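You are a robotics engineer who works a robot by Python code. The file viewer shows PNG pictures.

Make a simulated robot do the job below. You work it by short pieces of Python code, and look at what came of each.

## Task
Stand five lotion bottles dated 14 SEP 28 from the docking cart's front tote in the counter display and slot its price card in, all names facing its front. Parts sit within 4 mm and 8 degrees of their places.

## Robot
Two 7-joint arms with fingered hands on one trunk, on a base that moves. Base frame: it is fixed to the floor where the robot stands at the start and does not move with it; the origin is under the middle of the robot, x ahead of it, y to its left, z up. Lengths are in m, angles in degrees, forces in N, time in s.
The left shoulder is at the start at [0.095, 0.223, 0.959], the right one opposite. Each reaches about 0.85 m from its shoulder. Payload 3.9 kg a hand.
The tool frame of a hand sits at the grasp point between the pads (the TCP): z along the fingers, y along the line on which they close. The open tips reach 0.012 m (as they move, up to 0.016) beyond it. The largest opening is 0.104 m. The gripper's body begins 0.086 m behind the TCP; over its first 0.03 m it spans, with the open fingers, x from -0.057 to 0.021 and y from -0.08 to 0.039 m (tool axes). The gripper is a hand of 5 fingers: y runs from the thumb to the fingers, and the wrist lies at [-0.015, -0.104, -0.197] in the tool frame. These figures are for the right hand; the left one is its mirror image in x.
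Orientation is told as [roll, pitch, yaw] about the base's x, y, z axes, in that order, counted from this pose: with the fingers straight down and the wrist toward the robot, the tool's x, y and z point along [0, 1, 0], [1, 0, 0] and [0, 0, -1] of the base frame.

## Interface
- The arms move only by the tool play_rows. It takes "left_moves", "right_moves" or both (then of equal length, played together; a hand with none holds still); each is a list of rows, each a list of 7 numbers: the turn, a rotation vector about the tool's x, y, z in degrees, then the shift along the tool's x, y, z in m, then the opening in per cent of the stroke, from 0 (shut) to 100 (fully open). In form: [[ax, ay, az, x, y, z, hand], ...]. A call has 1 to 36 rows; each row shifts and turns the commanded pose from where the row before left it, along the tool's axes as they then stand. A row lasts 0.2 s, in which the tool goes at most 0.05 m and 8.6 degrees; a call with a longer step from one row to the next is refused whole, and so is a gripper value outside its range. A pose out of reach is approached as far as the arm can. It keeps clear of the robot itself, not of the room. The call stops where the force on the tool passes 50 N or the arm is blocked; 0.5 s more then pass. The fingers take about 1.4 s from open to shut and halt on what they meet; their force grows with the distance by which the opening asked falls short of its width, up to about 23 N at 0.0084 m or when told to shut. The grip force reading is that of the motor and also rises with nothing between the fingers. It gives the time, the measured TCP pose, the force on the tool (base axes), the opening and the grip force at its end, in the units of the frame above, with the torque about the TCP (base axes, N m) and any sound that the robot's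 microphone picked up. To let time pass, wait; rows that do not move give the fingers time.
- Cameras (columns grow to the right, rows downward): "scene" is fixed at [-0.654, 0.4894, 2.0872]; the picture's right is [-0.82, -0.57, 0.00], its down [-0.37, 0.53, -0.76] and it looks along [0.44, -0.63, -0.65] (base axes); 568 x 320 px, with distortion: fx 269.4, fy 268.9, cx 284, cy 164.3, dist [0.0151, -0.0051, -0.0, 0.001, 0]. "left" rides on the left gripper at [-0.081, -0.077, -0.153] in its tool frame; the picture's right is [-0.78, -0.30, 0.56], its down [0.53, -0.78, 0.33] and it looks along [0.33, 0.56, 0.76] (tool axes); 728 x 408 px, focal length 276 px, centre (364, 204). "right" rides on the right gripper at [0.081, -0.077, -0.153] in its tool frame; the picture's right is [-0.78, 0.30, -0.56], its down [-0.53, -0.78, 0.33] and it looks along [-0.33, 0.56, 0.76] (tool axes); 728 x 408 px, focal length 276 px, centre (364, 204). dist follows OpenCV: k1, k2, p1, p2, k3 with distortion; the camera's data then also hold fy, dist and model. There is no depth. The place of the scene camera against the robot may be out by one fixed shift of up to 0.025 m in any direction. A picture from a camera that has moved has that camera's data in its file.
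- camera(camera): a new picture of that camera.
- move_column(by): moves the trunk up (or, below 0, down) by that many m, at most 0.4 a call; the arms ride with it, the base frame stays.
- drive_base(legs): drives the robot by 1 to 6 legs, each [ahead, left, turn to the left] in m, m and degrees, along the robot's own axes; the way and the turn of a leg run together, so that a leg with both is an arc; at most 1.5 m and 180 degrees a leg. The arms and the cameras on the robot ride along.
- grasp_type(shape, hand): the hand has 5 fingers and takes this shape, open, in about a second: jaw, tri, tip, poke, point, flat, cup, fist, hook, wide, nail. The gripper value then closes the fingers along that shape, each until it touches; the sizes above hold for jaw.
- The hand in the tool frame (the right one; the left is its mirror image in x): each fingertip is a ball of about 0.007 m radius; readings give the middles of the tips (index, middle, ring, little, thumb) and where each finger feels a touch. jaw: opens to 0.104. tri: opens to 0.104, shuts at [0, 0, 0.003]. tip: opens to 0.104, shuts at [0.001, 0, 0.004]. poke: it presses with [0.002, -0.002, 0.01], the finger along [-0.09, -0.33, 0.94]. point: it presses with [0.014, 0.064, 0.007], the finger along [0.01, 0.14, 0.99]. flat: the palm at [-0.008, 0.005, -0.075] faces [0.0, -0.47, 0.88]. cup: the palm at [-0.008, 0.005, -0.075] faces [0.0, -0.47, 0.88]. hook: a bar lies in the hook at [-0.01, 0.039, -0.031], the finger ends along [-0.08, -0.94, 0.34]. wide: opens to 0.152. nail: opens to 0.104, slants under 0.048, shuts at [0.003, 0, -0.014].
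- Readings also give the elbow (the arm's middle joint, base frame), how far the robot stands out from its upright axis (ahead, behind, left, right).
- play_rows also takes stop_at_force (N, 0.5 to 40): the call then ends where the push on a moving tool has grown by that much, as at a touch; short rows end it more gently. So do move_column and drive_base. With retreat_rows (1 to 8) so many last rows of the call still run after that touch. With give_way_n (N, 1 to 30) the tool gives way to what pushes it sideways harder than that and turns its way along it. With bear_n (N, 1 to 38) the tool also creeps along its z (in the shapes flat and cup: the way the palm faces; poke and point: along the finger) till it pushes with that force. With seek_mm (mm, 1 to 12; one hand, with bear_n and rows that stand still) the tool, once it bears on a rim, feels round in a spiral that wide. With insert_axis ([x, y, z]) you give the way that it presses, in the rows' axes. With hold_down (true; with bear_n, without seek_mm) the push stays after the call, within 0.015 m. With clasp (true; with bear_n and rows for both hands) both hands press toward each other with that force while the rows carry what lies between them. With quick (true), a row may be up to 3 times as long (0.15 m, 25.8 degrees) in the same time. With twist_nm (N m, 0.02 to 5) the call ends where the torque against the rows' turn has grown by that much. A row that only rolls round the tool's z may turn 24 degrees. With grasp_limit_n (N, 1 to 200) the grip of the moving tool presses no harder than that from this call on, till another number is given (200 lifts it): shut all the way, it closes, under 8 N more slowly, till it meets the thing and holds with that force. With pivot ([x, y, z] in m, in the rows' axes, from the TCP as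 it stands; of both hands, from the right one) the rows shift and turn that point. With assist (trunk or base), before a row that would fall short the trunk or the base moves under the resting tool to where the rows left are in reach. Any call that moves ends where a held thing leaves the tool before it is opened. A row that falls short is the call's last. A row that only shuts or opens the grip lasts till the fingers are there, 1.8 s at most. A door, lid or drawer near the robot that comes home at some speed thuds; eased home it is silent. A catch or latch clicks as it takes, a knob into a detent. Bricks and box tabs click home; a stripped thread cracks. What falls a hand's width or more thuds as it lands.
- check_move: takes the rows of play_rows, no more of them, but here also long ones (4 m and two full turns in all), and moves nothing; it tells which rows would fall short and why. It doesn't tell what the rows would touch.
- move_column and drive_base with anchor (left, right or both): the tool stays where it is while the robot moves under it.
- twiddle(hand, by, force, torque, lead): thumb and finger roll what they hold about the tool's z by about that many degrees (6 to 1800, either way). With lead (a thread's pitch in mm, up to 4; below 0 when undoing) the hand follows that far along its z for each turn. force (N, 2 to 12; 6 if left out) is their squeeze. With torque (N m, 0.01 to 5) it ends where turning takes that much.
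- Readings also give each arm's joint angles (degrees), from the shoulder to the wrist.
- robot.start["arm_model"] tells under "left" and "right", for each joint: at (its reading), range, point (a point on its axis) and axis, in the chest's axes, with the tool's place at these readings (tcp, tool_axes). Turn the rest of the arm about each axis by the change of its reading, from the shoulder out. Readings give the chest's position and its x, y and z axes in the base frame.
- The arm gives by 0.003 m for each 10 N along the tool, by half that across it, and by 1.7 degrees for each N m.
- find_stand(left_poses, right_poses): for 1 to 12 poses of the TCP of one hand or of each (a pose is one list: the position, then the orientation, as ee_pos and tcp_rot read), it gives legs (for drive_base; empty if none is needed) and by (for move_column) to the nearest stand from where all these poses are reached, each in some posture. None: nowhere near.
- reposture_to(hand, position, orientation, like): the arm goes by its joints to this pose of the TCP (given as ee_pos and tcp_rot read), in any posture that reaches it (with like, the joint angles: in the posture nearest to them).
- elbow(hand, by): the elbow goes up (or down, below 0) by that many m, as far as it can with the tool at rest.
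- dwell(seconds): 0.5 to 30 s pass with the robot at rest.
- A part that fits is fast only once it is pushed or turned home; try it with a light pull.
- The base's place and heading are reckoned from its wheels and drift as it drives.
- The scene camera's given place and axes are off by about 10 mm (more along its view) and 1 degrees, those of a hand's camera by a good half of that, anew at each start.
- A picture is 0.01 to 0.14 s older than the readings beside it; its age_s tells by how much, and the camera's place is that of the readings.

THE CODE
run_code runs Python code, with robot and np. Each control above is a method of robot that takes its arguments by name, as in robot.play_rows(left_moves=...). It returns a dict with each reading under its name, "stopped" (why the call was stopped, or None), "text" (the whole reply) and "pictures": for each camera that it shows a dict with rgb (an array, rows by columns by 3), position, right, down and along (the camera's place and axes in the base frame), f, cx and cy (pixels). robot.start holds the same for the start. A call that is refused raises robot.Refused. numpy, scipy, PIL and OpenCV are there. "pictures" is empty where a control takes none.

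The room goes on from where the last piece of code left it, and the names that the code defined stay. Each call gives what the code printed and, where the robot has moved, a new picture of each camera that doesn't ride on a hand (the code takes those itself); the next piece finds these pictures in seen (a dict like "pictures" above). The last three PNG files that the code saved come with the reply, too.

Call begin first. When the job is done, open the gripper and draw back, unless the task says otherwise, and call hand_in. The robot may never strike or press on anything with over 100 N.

Request:
begin()

```text
The code runs in /workdir/runs/start0.
t: 0.0
left_ee_pos: [0.5318, 0.2859, 0.8377]
left_tcp_rot: [0.0, 0.0, 0.1]
left_contact_force: [0.0, 0.8, -1.1]
left_ft_torque: [-0.02, -0.02, -0.04]
left_grip_width: 0.1037
left_gripper_force: 0.0
left_shape: jaw
left_fingertips: [[-0.0063, 0.0571, 0.0032], [0.0115, 0.0592, 0.004], [0.0277, 0.06, 0.0001], [0.0435, 0.0566, -0.0187], [-0.0005, -0.0588, 0.0014]]
left_joint angles: [63.4, 38.6, -10.8, 120.4, 44.4, -115.0, 29.1]
left_elbow: [0.2931, 0.4238, 0.7952]
right_ee_pos: [0.458, -0.2329, 0.7941]
right_tcp_rot: [0.0, 0.1, 0.1]
right_contact_force: [0.3, 0.2, 0.3]
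right_ft_torque: [0.01, 0.01, 0.0]
right_grip_width: 0.1034
right_gripper_force: 0.0
right_shape: jaw
right_fingertips: [[0.0052, 0.058, 0.0036], [-0.0112, 0.0593, 0.0042], [-0.028, 0.0585, 0.0002], [-0.0428, 0.0569, -0.0194], [-0.0008, -0.0583, 0.0024]]
right_joint angles: [55.1, 43.1, -17.3, 138.8, 46.3, -115.0, 46.5]
right_elbow: [0.2593, -0.4424, 0.7782]
trunk travel left (down, up): [-0.098, 0.293]
robot x, y, heading: [-0.0037, 0.0029, -0.1]
stands out: [0.609, 0.446, 0.502, 0.518]
chest position: [0.0595, -0.0004, 0.9703]
chest axes: [[0.9536, 0.0, -0.3011], [0.0, 1.0, -0.0001], [0.3011, 0.0001, 0.9536]]
at 0 s; pictures: scene
```

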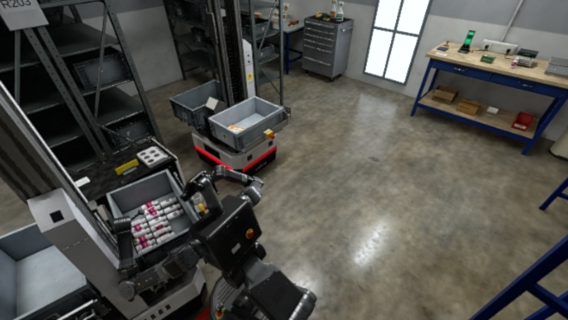

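```python
from PIL import Image
import json
print(robot.start.keys())
print(robot.start['arm_model'])
def save(p,name,s=1):
    im=Image.fromarray(p['rgb'])
    if s!=1: im=im.resize((int(im.width*s),int(im.height*s)),Image.LANCZOS)
    im.save(name)
P={}
for c in ['scene','left','right']:
    r=robot.camera(camera=c)
    P[c]=r['pictures'][c]
    print({k:v for k,v in P[c].items() if k!='rgb'})
save(P['scene'],'scene.png',3);save(P['left'],'left.png',2);save(P['right'],'right.png',2)
```

```text
dict_keys(['stopped', 'text', 't', 'left_ee_pos', 'left_tcp_rot', 'left_contact_force', 'left_ft_torque', 'left_grip_width', 'left_gripper_force', 'left_shape', 'left_fingertips', 'left_joint angles', 'left_elbow', 'right_ee_pos', 'right_tcp_rot', 'right_contact_force', 'right_ft_torque', 'right_grip_width', 'right_gripper_force', 'right_shape', 'right_fingertips', 'right_joint angles', 'right_elbow', 'trunk travel left (down, up)', 'robot x, y, heading', 'stands out', 'chest position', 'chest axes', 'pictures', 'arm_model'])
{'left': {'at': [63.38, 38.62, -10.75, 120.37, 44.44, -114.99, 29.14], 'range': [[-66.0, 170.0], [-23.0, 147.0], [-147.0, 147.0], [2.0, 144.0], [-164.0, 164.0], [-115.0, 115.0], [-172.0, 172.0]], 'point': [[0.0375, 0.1535, 0.0001], [0.0375, 0.223, 0.0001], [0.1062, 0.2843, -0.0341], [0.2775, 0.4245, -0.0975], [0.3061, 0.3911, -0.009], [0.3296, 0.3004, 0.174], [0.3744, 0.3004, 0.1422]], 'axis': [[0.0, -1.0, -0.0001], [0.4459, -0.0001, 0.8951], [-0.6993, -0.6241, 0.3484], [0.4656, -0.7676, -0.4405], [-0.1143, 0.4414, -0.89], [-0.282, -0.8735, -0.3969], [-0.8151, -0.0001, 0.5793]], 'slides': [False, False, False, False, False, False, False], 'tcp': [0.4888, 0.2854, 0.0176], 'tool_axes': [[-0.0001, 1.0, 0.0001], [0.9532, 0.0, 0.3023], [0.3023, 0.0001, -0.9532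]]}, 'right': {'at': [55.05, 43.07, -17.28, 138.84, 46.29, -115.02, 46.47], 'range': [[-66.0, 170.0], [-23.0, 147.0], [-147.0, 147.0], [2.0, 144.0], [-164.0, 164.0], [-115.0, 115.0], [-172.0, 172.0]], 'point': [[0.0375, -0.1536, 0.0001], [0.0375, -0.2231, 0.0001], [0.0965, -0.2902, -0.0409], [0.2483, -0.4425, -0.1232], [0.2685, -0.3846, -0.0457], [0.2719, -0.2496, 0.1093], [0.3168, -0.2496, 0.0775]], 'axis': [[0.0, -1.0, -0.0001], [-0.5708, 0.0001, -0.8211], [0.5998, -0.6829, -0.4171], [-0.3658, -0.6976, 0.6161], [0.0168, 0.6569, 0.7538], [0.4199, -0.6888, 0.591], [0.8151, 0.0, -0.5793]], 'slides': [False, False, False, False, False, False, False], 'tcp': [0.4311, -0.2346, -0.0471], 'tool_axes': [[0.0, 1.0, 0.0], [0.9532, 0.0, 0.3024], [0.3024, 0.0, -0.9532]]}}
{'position': array([-0.654 ,  0.4894,  2.0872]), 'right': array([-0.8214, -0.5703,  0.    ]), 'down': array([-0.3688,  0.5311, -0.7629]), 'along': array([ 0.4351, -0.6266, -0.6466]), 'f': 269.4, 'cx': 284.0, 'cy': 164.3, 'fy': 268.9, 'dist': array([ 0.0151, -0.0051, -0.    ,  0.001 ,  0.    ]), 'model': 'radial', 'age_s': 0.058}
{'position': array([0.4569, 0.2044, 0.9903]), 'right': array([-0.2965, -0.7759, -0.5569]), 'down': array([-0.7772,  0.5348, -0.3313]), 'along': array([ 0.5549,  0.3346, -0.7617]), 'f': 276.1, 'cx': 364.0, 'cy': 204.0, 'age_s': 0.048}
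{'position': array([ 0.3824, -0.1508,  0.9464]), 'right': array([ 0.2957, -0.7765,  0.5564]), 'down': array([-0.7771, -0.5343, -0.3326]), 'along': array([ 0.5556, -0.334 , -0.7615]), 'f': 276.1, 'cx': 364.0, 'cy': 204.0, 'age_s': 0.043}
at 0 s; pictures: scene.png, left.png, right.png
```

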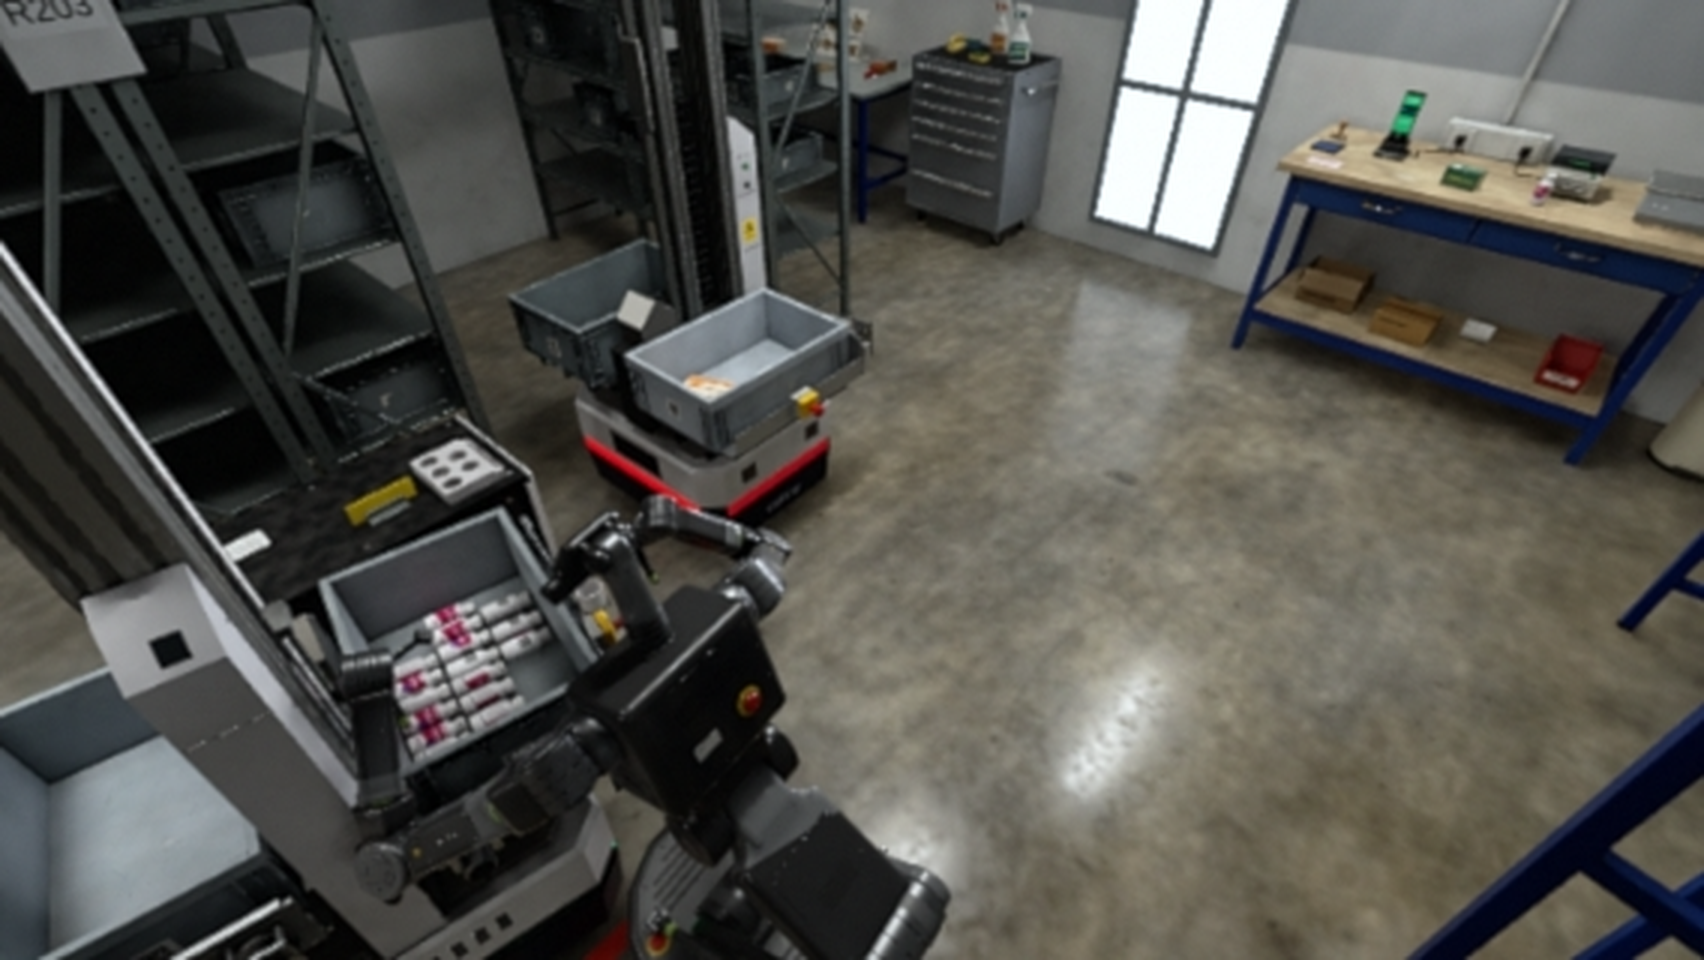

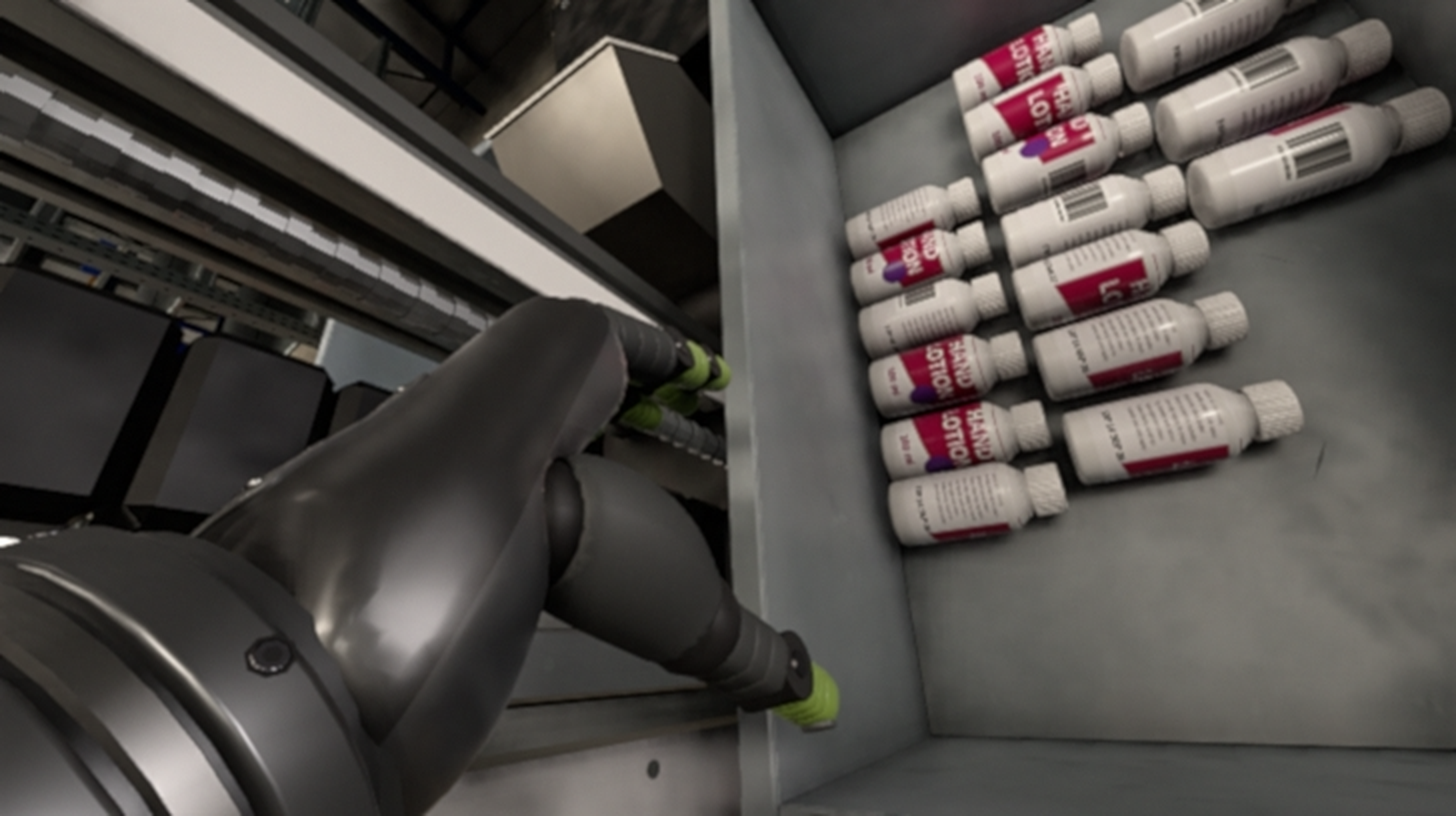

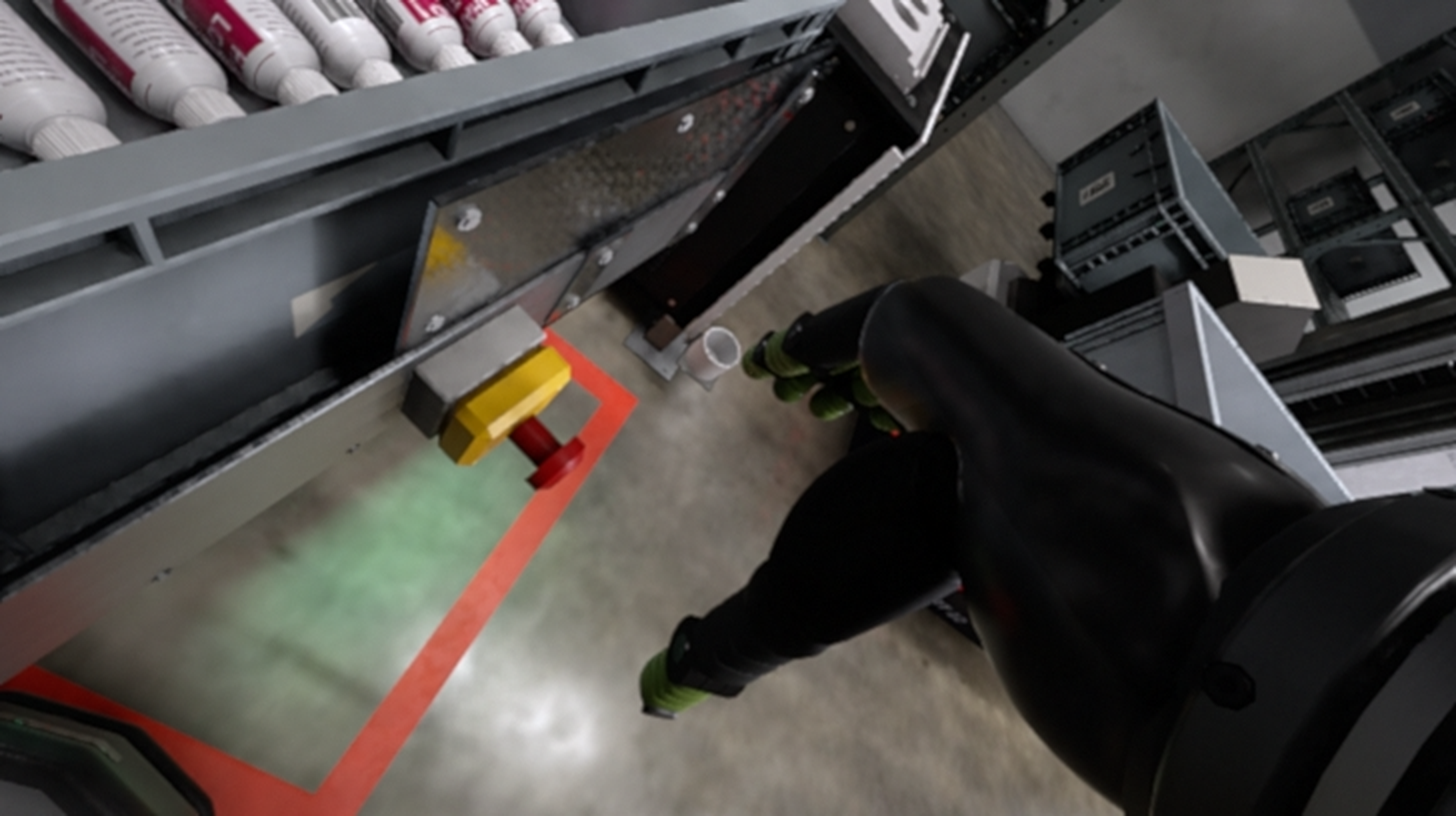

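```python
import cv2, time
from scipy.spatial.transform import Rotation as Rot, Slerp
R0=np.array([[0,1,0],[1,0,0],[0,0,-1.]]).T
def rpy2R(rpy): return Rot.from_euler('xyz',rpy,degrees=True).as_matrix()@R0
def R2rpy(R): return Rot.from_matrix(R@R0.T).as_euler('xyz',degrees=True)
def ray(p,u,v):
    if 'dist' in p:
        K=np.array([[p['f'],0,p['cx']],[0,p.get('fy',p['f']),p['cy']],[0,0,1]])
        x,y=cv2.undistortPoints(np.array([[[u,v]]],float),K,np.array(p['dist']))[0,0]
    else: x=(u-p['cx'])/p['f'];y=(v-p['cy'])/p['f']
    d=np.array(p['along'])+x*np.array(p['right'])+y*np.array(p['down'])
    return d/np.linalg.norm(d)
def onz(p,u,v,z):
    d=ray(p,u,v);o=np.array(p['position']);return o+d*(z-o[2])/d[2]
def proj(p,X):
    X=np.atleast_2d(X)-np.array(p['position'])
    z=X@np.array(p['along']);x=X@np.array(p['right'])/z;y=X@np.array(p['down'])/z
    return np.stack([p['cx']+p['f']*x,p['cy']+p['f']*y],-1)
def tri(obs):
    A=np.zeros((3,3));b=np.zeros(3)
    for p,u,v in obs:
        d=ray(p,u,v);M=np.eye(3)-np.outer(d,d);A+=M;b+=M@np.array(p['position'])
    X=np.linalg.solve(A,b)
    res=[np.linalg.norm(np.cross(X-np.array(p['position']),ray(p,u,v))) for p,u,v in obs]
    return X,np.round(res,4)
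def crop(p,box,name,s=4):
    im=Image.fromarray(p['rgb']).crop(box);im=im.resize((im.width*s,im.height*s),Image.BICUBIC);im.save(name)
crop(P['scene'],(60,120,240,280),'c.png',7)
np.set_printoptions(precision=4,suppress=True)
for nm,(u,v) in dict(toteFR=(500/3,510/3),toteFL=(320/3,582/3),disp=(457/3,468/3),card=(380/3,500/3),white=(245/3,545/3)).items():
    print(nm,[onz(P['scene'],u,v,z) for z in (0.7,0.8,0.9)])
print(tri([(P['scene'],500/3,510/3),(P['right'],842/2,0)]))
print(tri([(P['scene'],457/3,468/3),(P['right'],920/2,10/2)]))
print(tri([(P['scene'],520/3,700/3),(P['left'],1280/2,408/2),(P['right'],75/2,145/2)]))
```

```text
toteFR [array([ 0.9882, -0.2794,  0.7   ]), array([ 0.8698, -0.224 ,  0.8   ]), array([ 0.7514, -0.1686,  0.9   ])]
toteFL [array([1.1182, 0.1207, 0.7   ]), array([0.9905, 0.1472, 0.8   ]), array([0.8627, 0.1738, 0.9   ])]
disp [array([ 1.232 , -0.3226,  0.7   ]), array([ 1.0961, -0.2641,  0.8   ]), array([ 0.9601, -0.2055,  0.9   ])]
card [array([ 1.2788, -0.126 ,  0.7   ]), array([ 1.1395, -0.0816,  0.8   ]), array([ 1.0001, -0.0372,  0.9   ])]
white [array([1.391 , 0.1581, 0.7   ]), array([1.2436, 0.182 , 0.8   ]), array([1.0962, 0.2059, 0.9   ])]
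(array([ 0.8562, -0.2045,  0.7985]), array([0.0181, 0.0181]))
(array([ 1.186 , -0.299 ,  0.7319]), array([0.0043, 0.0043]))
(array([0.5284, 0.0621, 0.62  ]), array([0.0198, 0.0176, 0.0041]))
at 0 s; pictures: c.png
```

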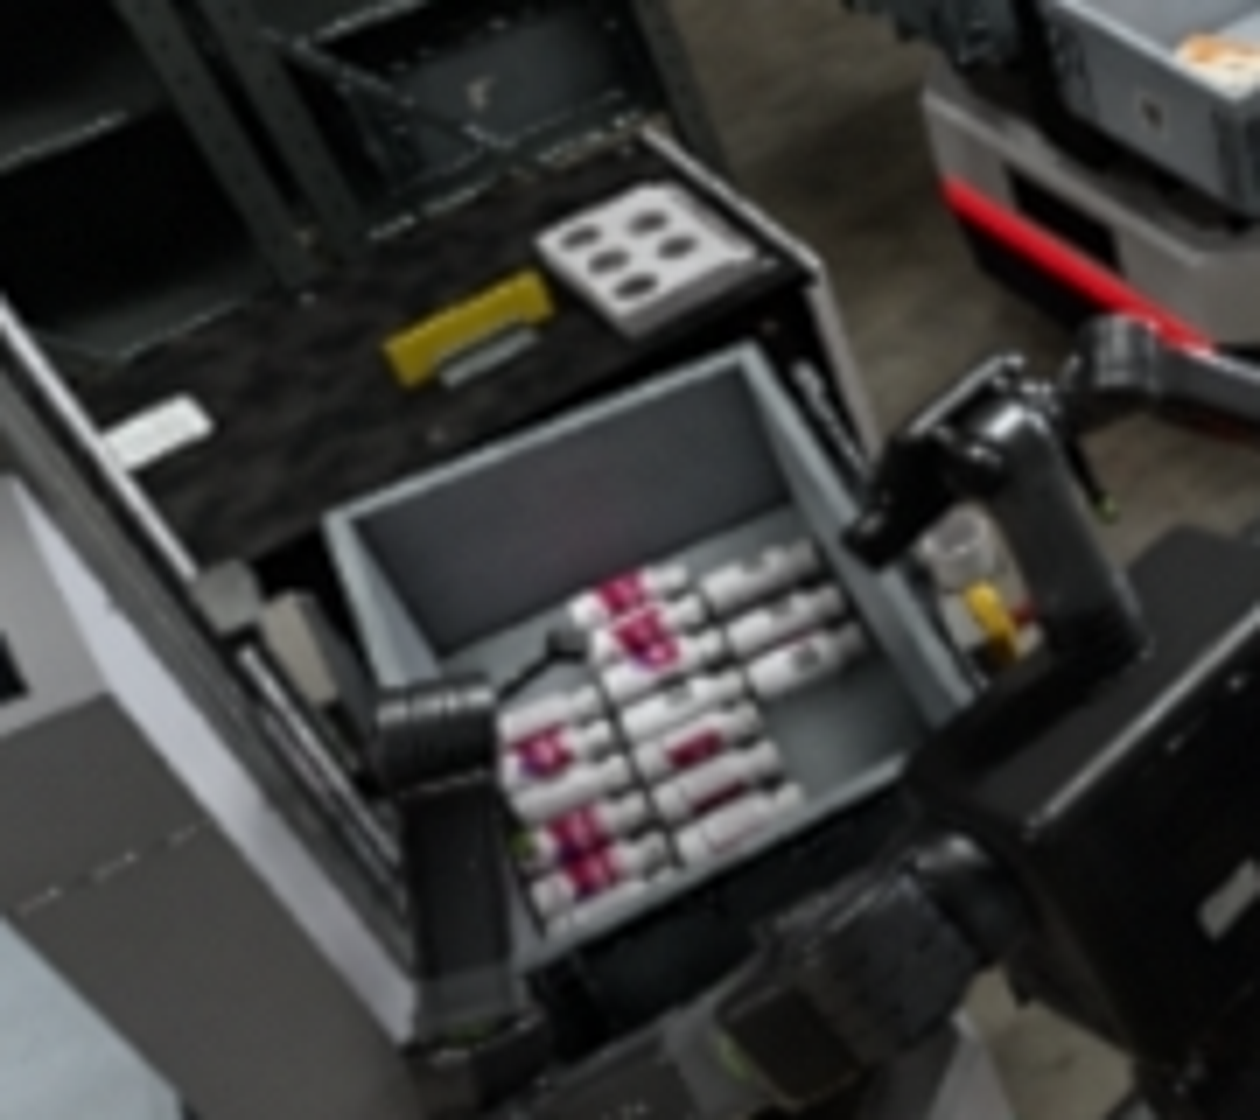

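```python
S={'r':robot.start}
GR={'left':100,'right':100}
def upd(r):
    S['r']=r; return r
def pose(h):
    r=S['r'];return np.array(r[h+'_ee_pos']),rpy2R(r[h+'_tcp_rot'])
def mkrows(p0,Ra,wps,grip,dl=0.04,da=7.0):
    rows=[];p=np.array(p0,float);R=Ra
    for (p1,R1) in wps:
        p1=np.array(p1,float)
        rv=Rot.from_matrix(R.T@R1).as_rotvec()
        n=max(1,int(np.ceil(max(np.linalg.norm(p1-p)/dl,np.degrees(np.linalg.norm(rv))/da)-1e-9)))
        d=(p1-p)/n;st=Rot.from_rotvec(rv/n).as_matrix()
        for i in range(n):
            rows.append([*map(float,np.degrees(rv/n)),*map(float,R.T@d),float(grip)])
            R=R@st
        p=p1;R=R1
    return rows
def brief(r,h):
    print(h,'t',r['t'],'pos',r[h+'_ee_pos'],'rot',r[h+'_tcp_rot'],'F',r[h+'_contact_force'],'w',r[h+'_grip_width'],'gf',r[h+'_gripper_force'],'elb',r[h+'_elbow'],'J',r[h+'_joint angles'],'stopped:',r['stopped'])
def asR(o,R):
    if o is None: return R
    o=np.array(o,float)
    return o if o.shape==(3,3) else rpy2R(o)
def path(h,wps,grip=None,dl=0.04,da=7.0,quiet=False,**kw):
    p,R=pose(h)
    if grip is None: grip=GR[h]
    GR[h]=grip
    W=[];Rl=R;pl=p
    for a,o in wps:
        Rl=asR(o,Rl); pl=pl if a is None else np.array(a,float); W.append((pl,Rl))
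    rows=mkrows(p,R,W,grip,dl,da)
    for i in range(0,len(rows),36):
        r=upd(robot.play_rows(**{h+'_moves':rows[i:i+36]},**kw))
        if r['stopped']: break
    if not quiet or r['stopped']: brief(r,h)
    return r
def go(h,p=None,o=None,**kw): return path(h,[(p,o)],**kw)
def chk(h,wps):
    p,R=pose(h);W=[];Rl=R;pl=p
    for a,o in wps:
        Rl=asR(o,Rl); pl=pl if a is None else np.array(a,float); W.append((pl,Rl))
    rows=mkrows(p,R,W,GR[h],4,179)
    r=robot.check_move(**{h+'_moves':rows});print(r['text']);return r
def cam(c,name=None,s=2):
    p=robot.camera(camera=c)['pictures'][c]
    if name: save(p,name,s)
    return p
r=chk('right',[((0.46,-0.28,1.0),None),((0.68,-0.28,1.02),(0,-20,0))])
print(r.keys())
```

```text
every row is in reach
right fingertips at the last pose, as now bent (base frame): [[0.734, -0.276, 1.039], [0.735, -0.293, 1.038], [0.734, -0.31, 1.042], [0.726, -0.325, 1.059], [0.624, -0.282, 0.999]]
dict_keys(['stopped', 'text', 'every row is in reach', 'right fingertips at the last pose, as now bent (base frame)', 'pictures'])
at 0 s; pictures: scene
```

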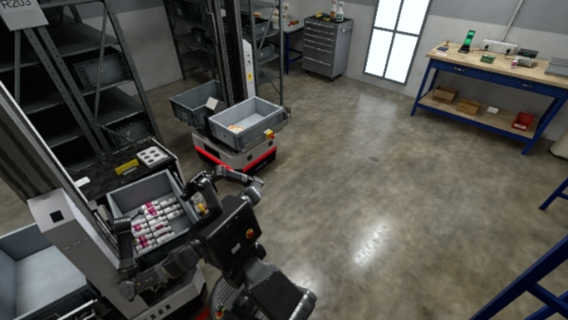

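```python
path('right',[((0.46,-0.28,1.0),None),((0.68,-0.28,1.02),(0,-20,0))])
A1=cam('right','a1.png')
```

```text
right t 3.5 pos [0.6782, -0.2825, 1.021] rot [0.2, -20.0, -0.3] F [-0.5, 0.1, 0.0] w 0.1036 gf 0.2 elb [0.3284, -0.4529, 0.9831] J [111.2, 46.9, -53.8, 90.7, 56.1, -83.4, 34.7] stopped: None
at 4 s; pictures: scene, a1.png
```

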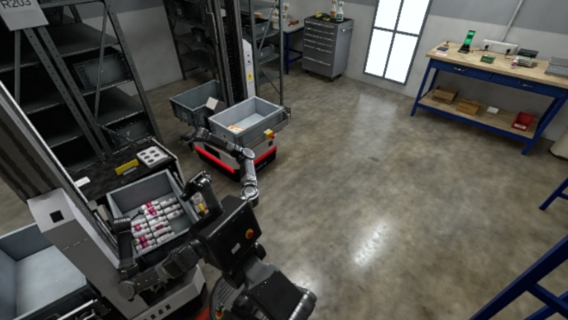

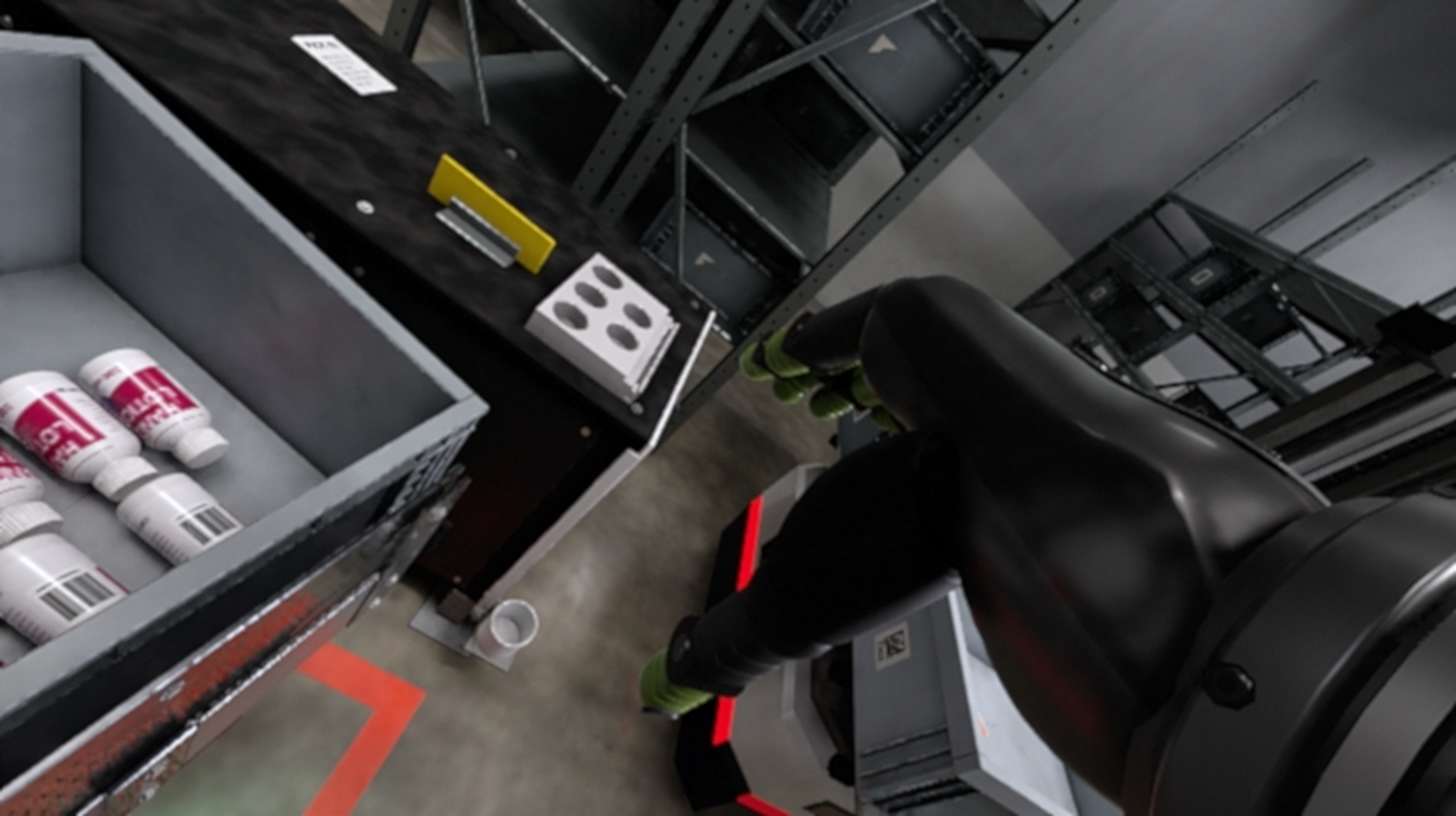

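```python
crop(A1,(200,60,380,230),'c1.png',7)
go('right',(0.78,-0.1,1.06),(0,-20,0))
A2=cam('right','a2.png')
crop(A2,(200,60,480,300),'c2.png',5)
```

```text
right t 5.4 pos [0.7801, -0.0986, 1.0603] rot [-0.2, -20.1, 0.1] F [-0.1, 0.4, 0.0] w 0.1036 gf 0.1 elb [0.4071, -0.2662, 1.0486] J [120.3, 10.8, -59.5, 52.1, 44.6, -77.3, 34.4] stopped: None
at 5 s; pictures: scene, c1.png, a2.png, c2.png
```

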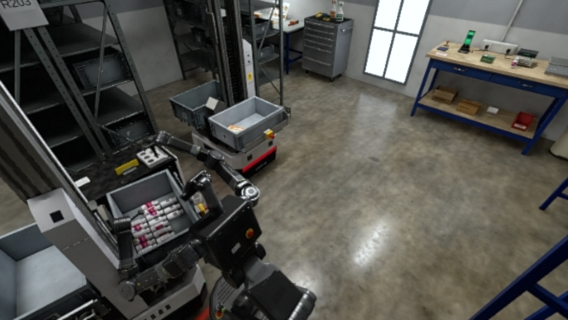

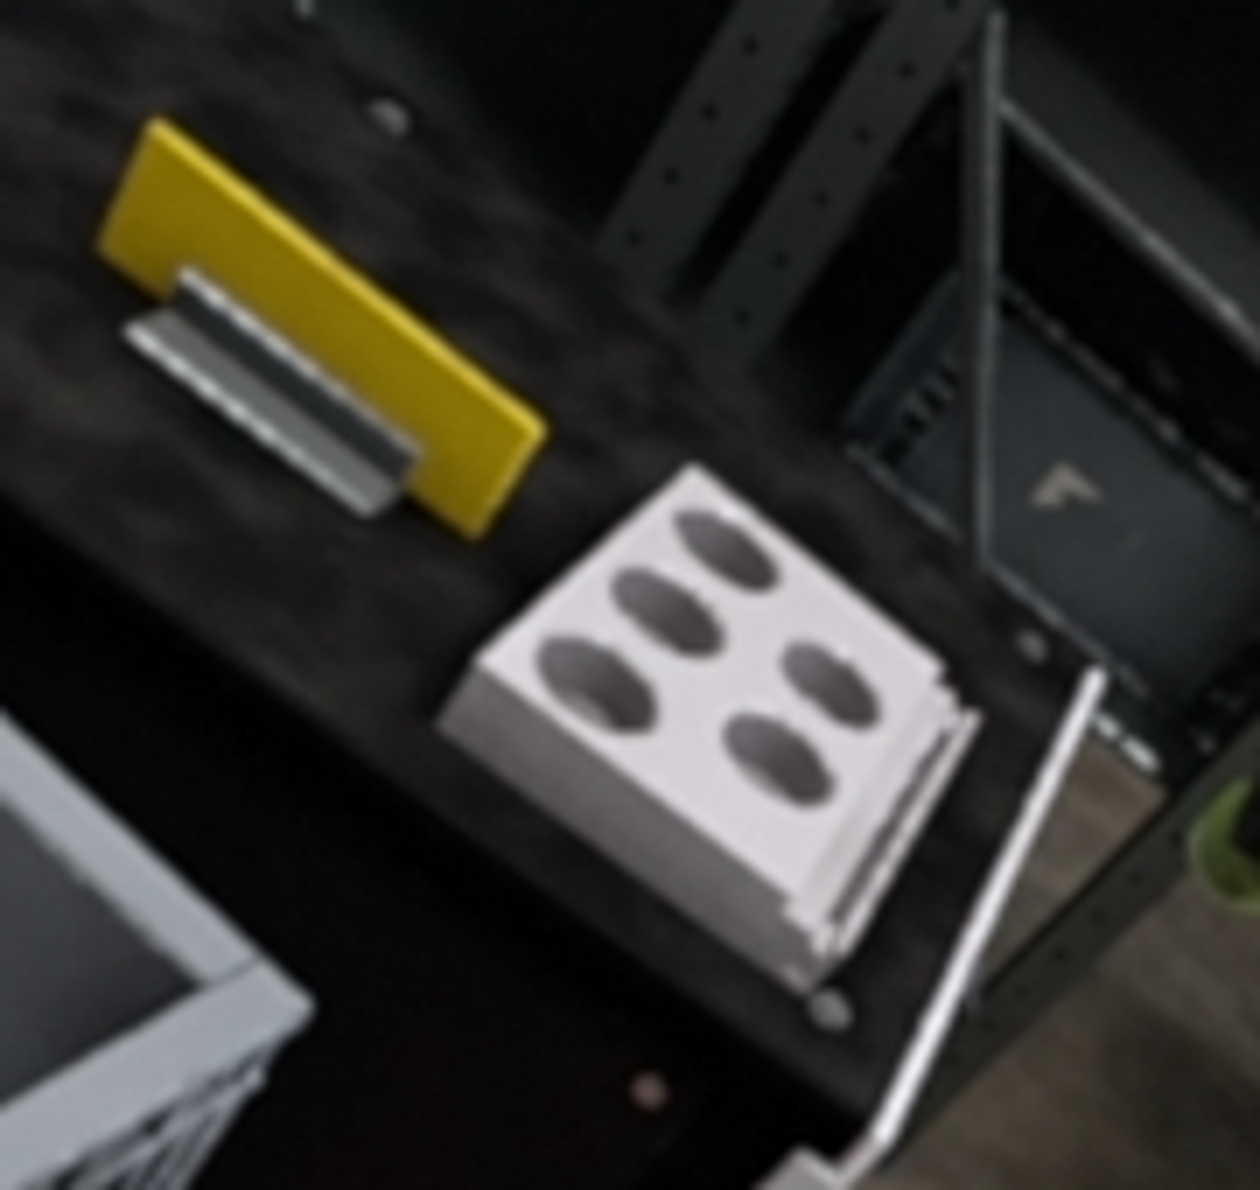

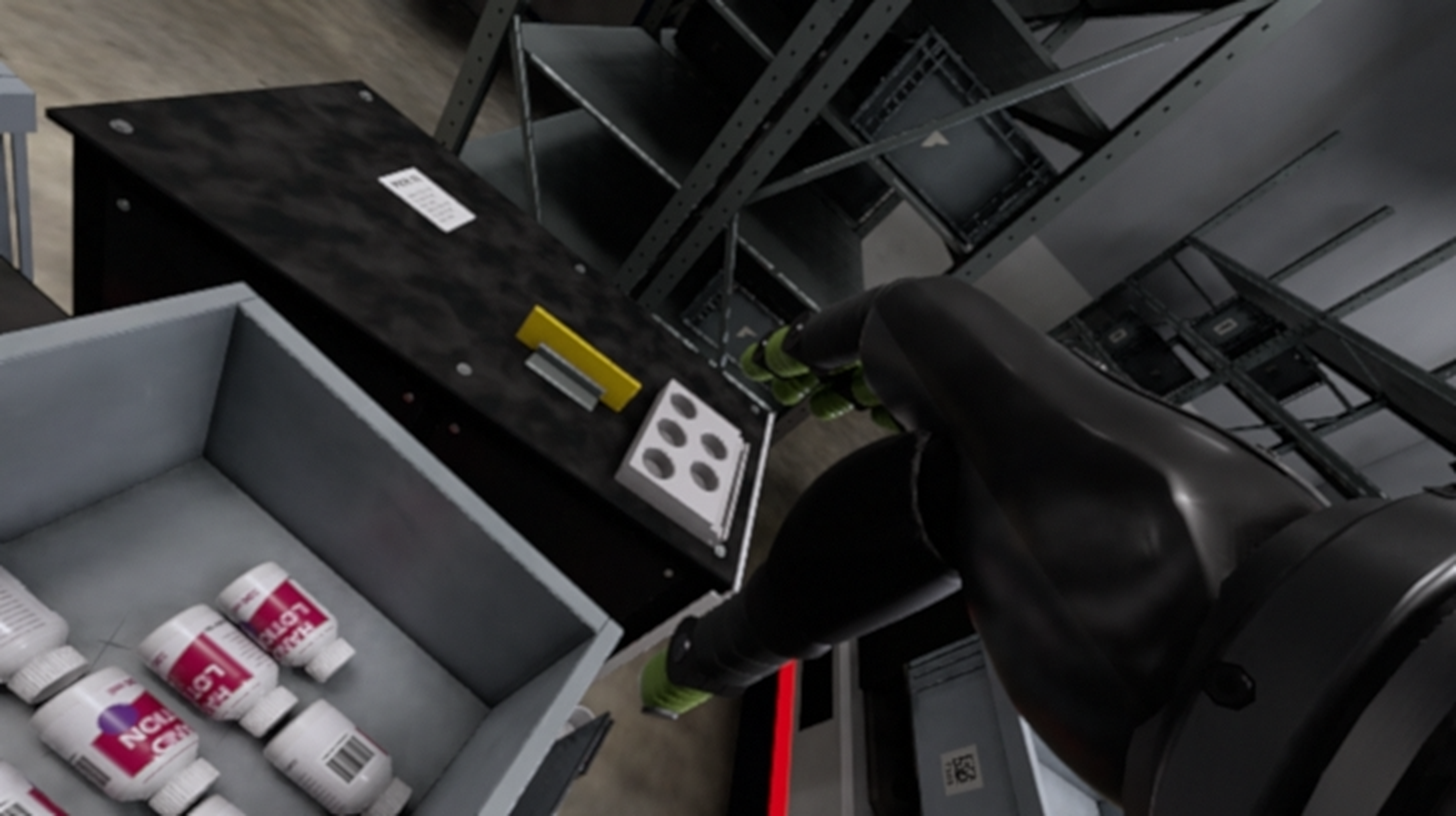

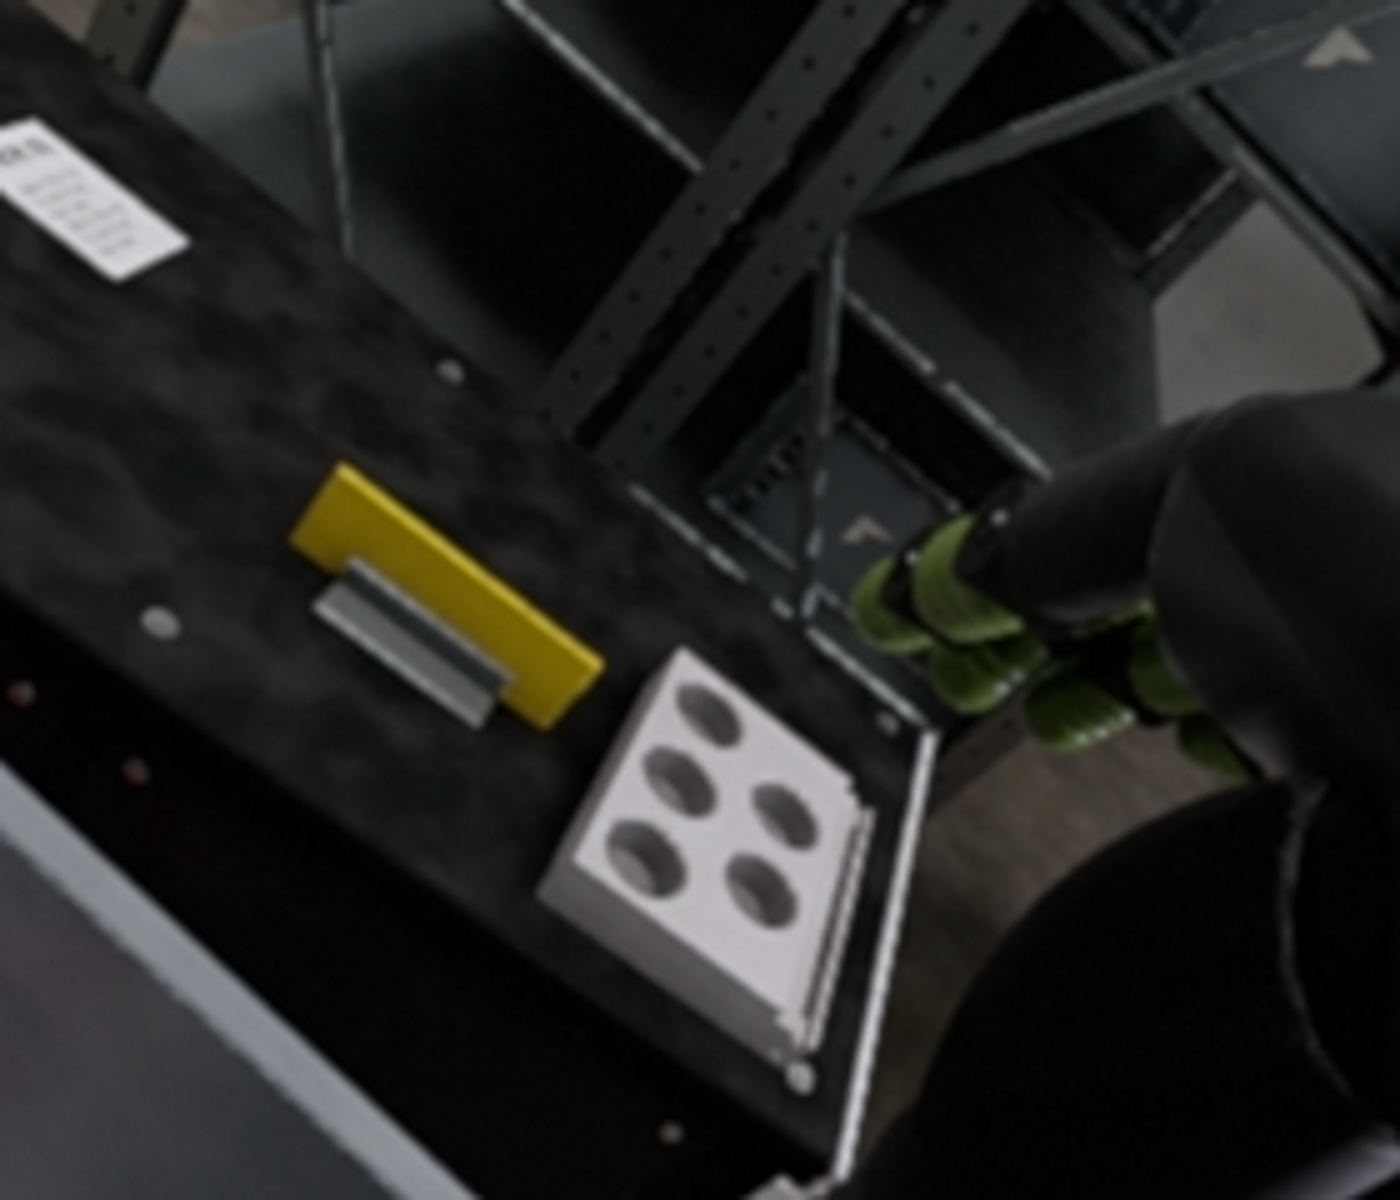

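```python
def c1(u,v): return (A1,200+u/7,60+v/7)
def c2(u,v): return (A2,200+u/5,60+v/5)
pts={'dispBLnear':[c1(478,660),c2(574,857)],'dispBfar':[c1(695,463),c2(682,647)],'dispFfar':[c1(945,668),c2(855,780)],
'dispBnear_bot':[c1(437,725),c2(537,892)],
'h1':[c1(597,685),c2(646,858)],'h2':[c1(667,612),c2(681,781)],'h3':[c1(727,550),c2(708,714)],'h4':[c1(778,759),c2(761,890)],'h5':[c1(830,685),c2(785,816)],
'cardTL':[c1(155,120),c2(342,464)],'cardTR':[c1(545,428),c2(604,664)],'cardBL':[c1(97,246),c2(290,540)],'cardBR':[c1(475,540),c2(546,730)],
'screw':[c1(828,1008),c2(800,1076)],'screw2':[(A1,365/2,207/2),c2(160,622)],'ctrFR':[c1(880,1140),c2(841,1176)],'ctrBR':[c1(1098,672),c2(931,735)],
'toteFR':[(A1,489/2,407/2),(A2,622/2,632/2)],'toteFL':[(A1,91/2,39/2),(A2,245/2,283/2)],'toteFLb':[(A1,81/2,262/2),(A2,203/2,457/2)],'toteFRb':[(A1,326/2,477/2),(A2,491/2,708/2)]}
for k,v in pts.items(): print(k,*tri(v))
```

```text
dispBLnear [ 1.1174 -0.1802  0.7244] [0.0002 0.0002]
dispBfar [ 1.3101 -0.2024  0.7283] [0.0008 0.0008]
dispFfar [ 1.2948 -0.3349  0.7288] [0.0005 0.0005]
dispBnear_bot [ 1.1195 -0.1804  0.6895] [0.0001 0.0001]
h1 [ 1.1437 -0.2166  0.7242] [0.0001 0.0001]
h2 [ 1.2079 -0.2241  0.7254] [0.0001 0.0001]
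h3 [ 1.2761 -0.2316  0.723 ] [0.0006 0.0006]
h4 [ 1.1697 -0.2856  0.7239] [0.0002 0.0002]
h5 [ 1.2322 -0.2921  0.7255] [0.0002 0.0002]
cardTL [1.2371 0.0059 0.7528] [0.0001 0.0001]
cardTR [ 1.2192 -0.1527  0.7535] [0.0001 0.0001]
cardBL [1.2333 0.0062 0.6985] [0.0006 0.0006]
cardBR [ 1.2162 -0.1528  0.6975] [0.0001 0.0001]
screw [ 1.0996 -0.3462  0.6924] [0.0002 0.0002]
screw2 [1.1442 0.0294 0.6906] [0.0004 0.0004]
ctrFR [ 1.062  -0.3835  0.6847] [0.0001 0.0001]
ctrBR [ 1.4521 -0.4261  0.692 ] [0.0004 0.0004]
toteFR [ 0.8859 -0.1975  0.7859] [0.0008 0.0008]
toteFL [1.0029 0.1749 0.79  ] [0.0003 0.0003]
toteFLb [0.983  0.1634 0.5822] [0.0003 0.0003]
toteFRb [ 0.8191 -0.1352  0.7183] [0.0064 0.0064]
at 5 s; pictures: none, as the robot has not moved
```

```python
go('right',(0.72,-0.04,0.92),(0,0,-17))
B1=cam('right','b1.png')
go('right',(0.60,-0.02,0.86),(0,0,-17))
B2=cam('right','b2.png')
```

```text
right t 7.6 pos [0.7236, -0.0398, 0.9213] rot [0.0, 0.1, -16.7] F [-0.1, 0.7, 0.8] w 0.1036 gf 0.0 elb [0.4229, -0.2229, 1.0001] J [113.2, 3.1, -64.1, 53.9, 44.9, -96.2, 57.1] stopped: None
right t 8.8 pos [0.598, -0.0205, 0.8577] rot [-0.2, -0.3, -17.3] F [0.3, 0.1, 0.2] w 0.1036 gf 0.1 elb [0.4161, -0.2895, 0.9845] J [111.1, 14.9, -77.1, 93.4, 55.8, -104.9, 86.8] stopped: None
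at 9 s; pictures: scene, b1.png, b2.png
```

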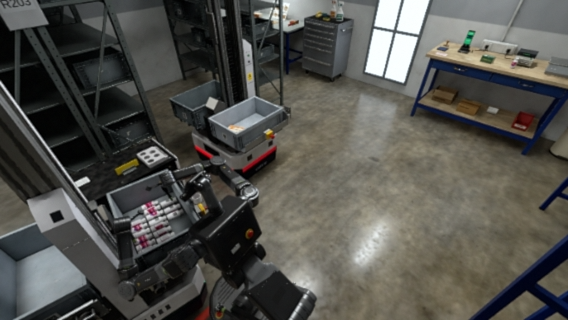

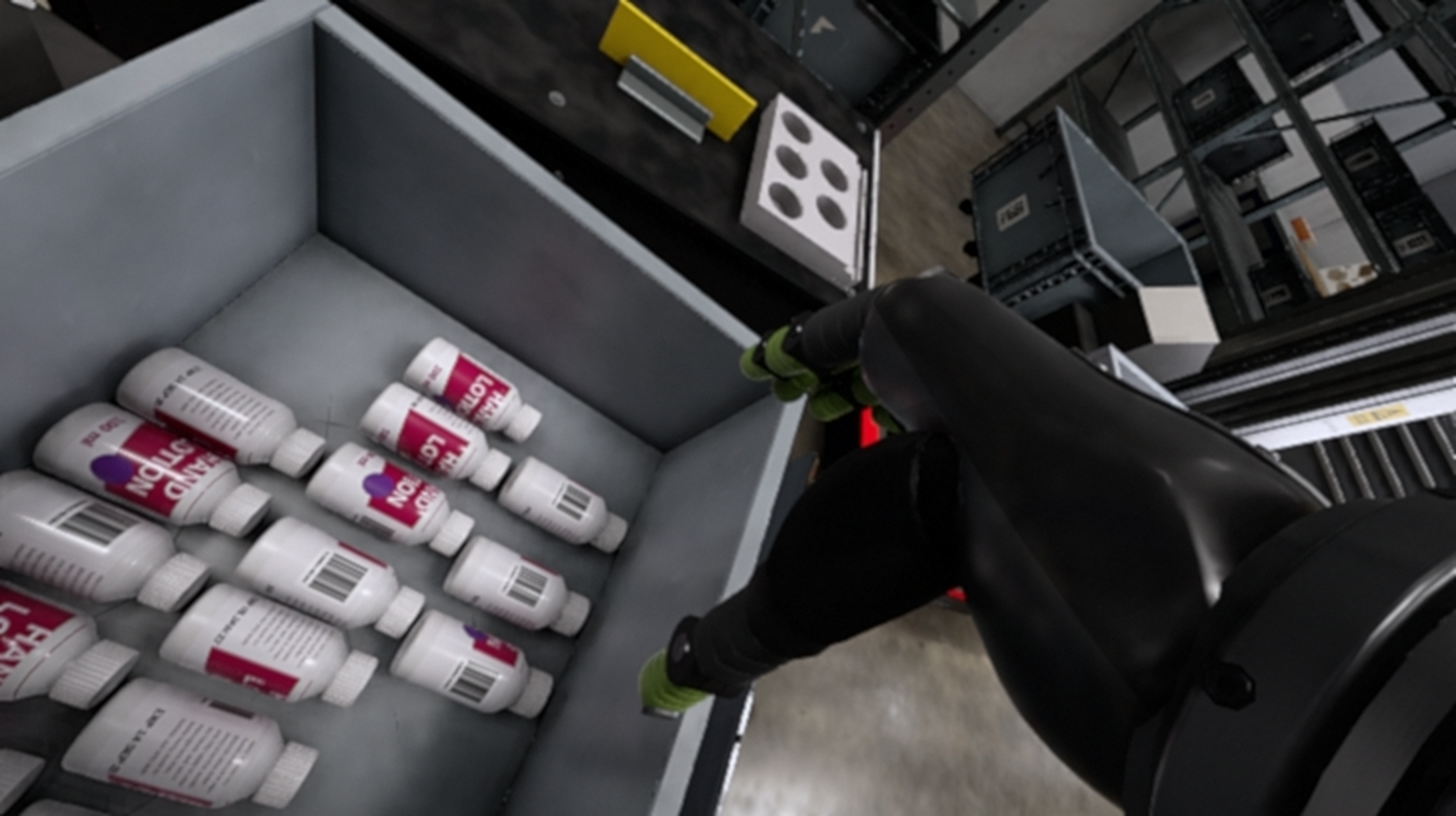

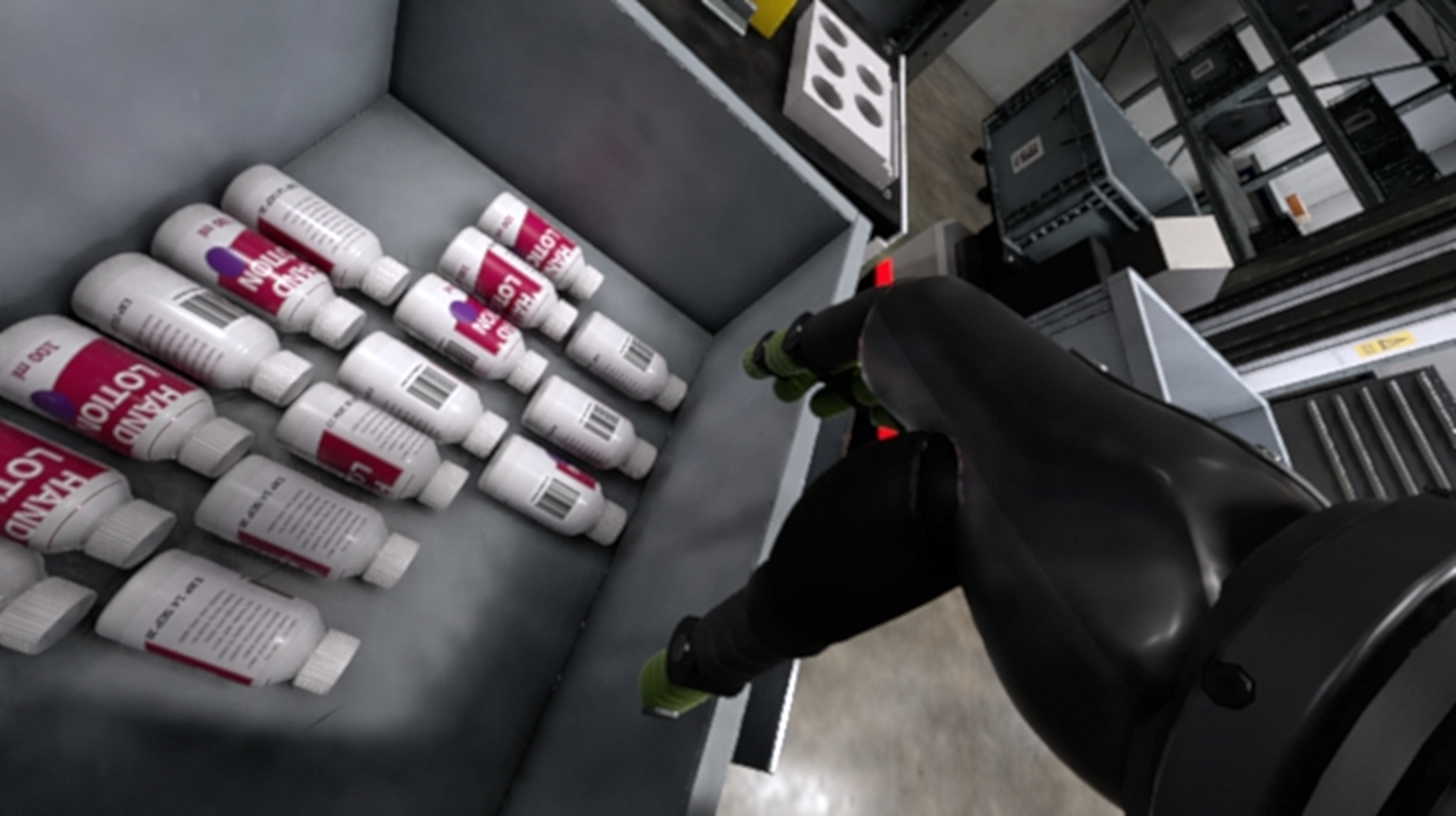

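```python
def warp(p,O,U,V,w,h,res):
    # image whose pixel (i,j) is O+U*j*res+V*i*res
    jj,ii=np.meshgrid(np.arange(w),np.arange(h))
    X=np.array(O)+jj[...,None]*res*np.array(U)+ii[...,None]*res*np.array(V)
    uv=proj(p,X.reshape(-1,3)).reshape(h,w,2).astype(np.float32)-0.5
    return cv2.remap(p['rgb'],uv[...,0],uv[...,1],cv2.INTER_CUBIC)
from PIL import ImageDraw
def top(p,z,xr,yr,res=0.0005,name=None,grid=0.05):
    w=int((yr[1]-yr[0])/res);h=int((xr[1]-xr[0])/res)
    im=Image.fromarray(warp(p,(xr[1],yr[1],z),(0,-1,0),(-1,0,0),w,h,res));d=ImageDraw.Draw(im)
    if grid:
        for x in np.arange(np.ceil(xr[0]/grid)*grid,xr[1],grid):
            i=(xr[1]-x)/res;d.line([(0,i),(w,i)],fill=(0,255,255),width=1);d.text((2,i),'%.2f'%x,fill=(255,255,0))
        for y in np.arange(np.ceil(yr[0]/grid)*grid,yr[1],grid):
            j=(yr[1]-y)/res;d.line([(j,0),(j,h)],fill=(0,255,255),width=1);d.text((j+2,2),'%.2f'%y,fill=(255,255,0))
    if name: im.save(name)
    return im
print(tri([(B1,318/2,233/2),(B2,388/2,93/2),(A2,203/2,457/2)]))
print(tri([(B1,662/2,452/2),(B2,712/2,335/2)]))
print(tri([(B1,110/2,467/2),(B2,224/2,261/2)]))
print(tri([(B1,378/2,485/2),(B2,463/2,311/2),(A2,117/2,718/2)]))
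top(B2,0.6,(0.4,1.0),(-0.2,0.35),0.0006,'t1.png')
top(P['left'],0.6,(0.35,1.0),(-0.2,0.38),0.0006,'t2.png')
```

```text
(array([0.9893, 0.1681, 0.5719]), array([0.0011, 0.0025, 0.0015]))
(array([ 0.8846, -0.1771,  0.5669]), array([0.0004, 0.0004]))
(array([0.763 , 0.1985, 0.6076]), array([0.001, 0.001]))
(array([0.7798, 0.0643, 0.6164]), array([0.0013, 0.0016, 0.0014]))
at 9 s; pictures: t1.png, t2.png
```

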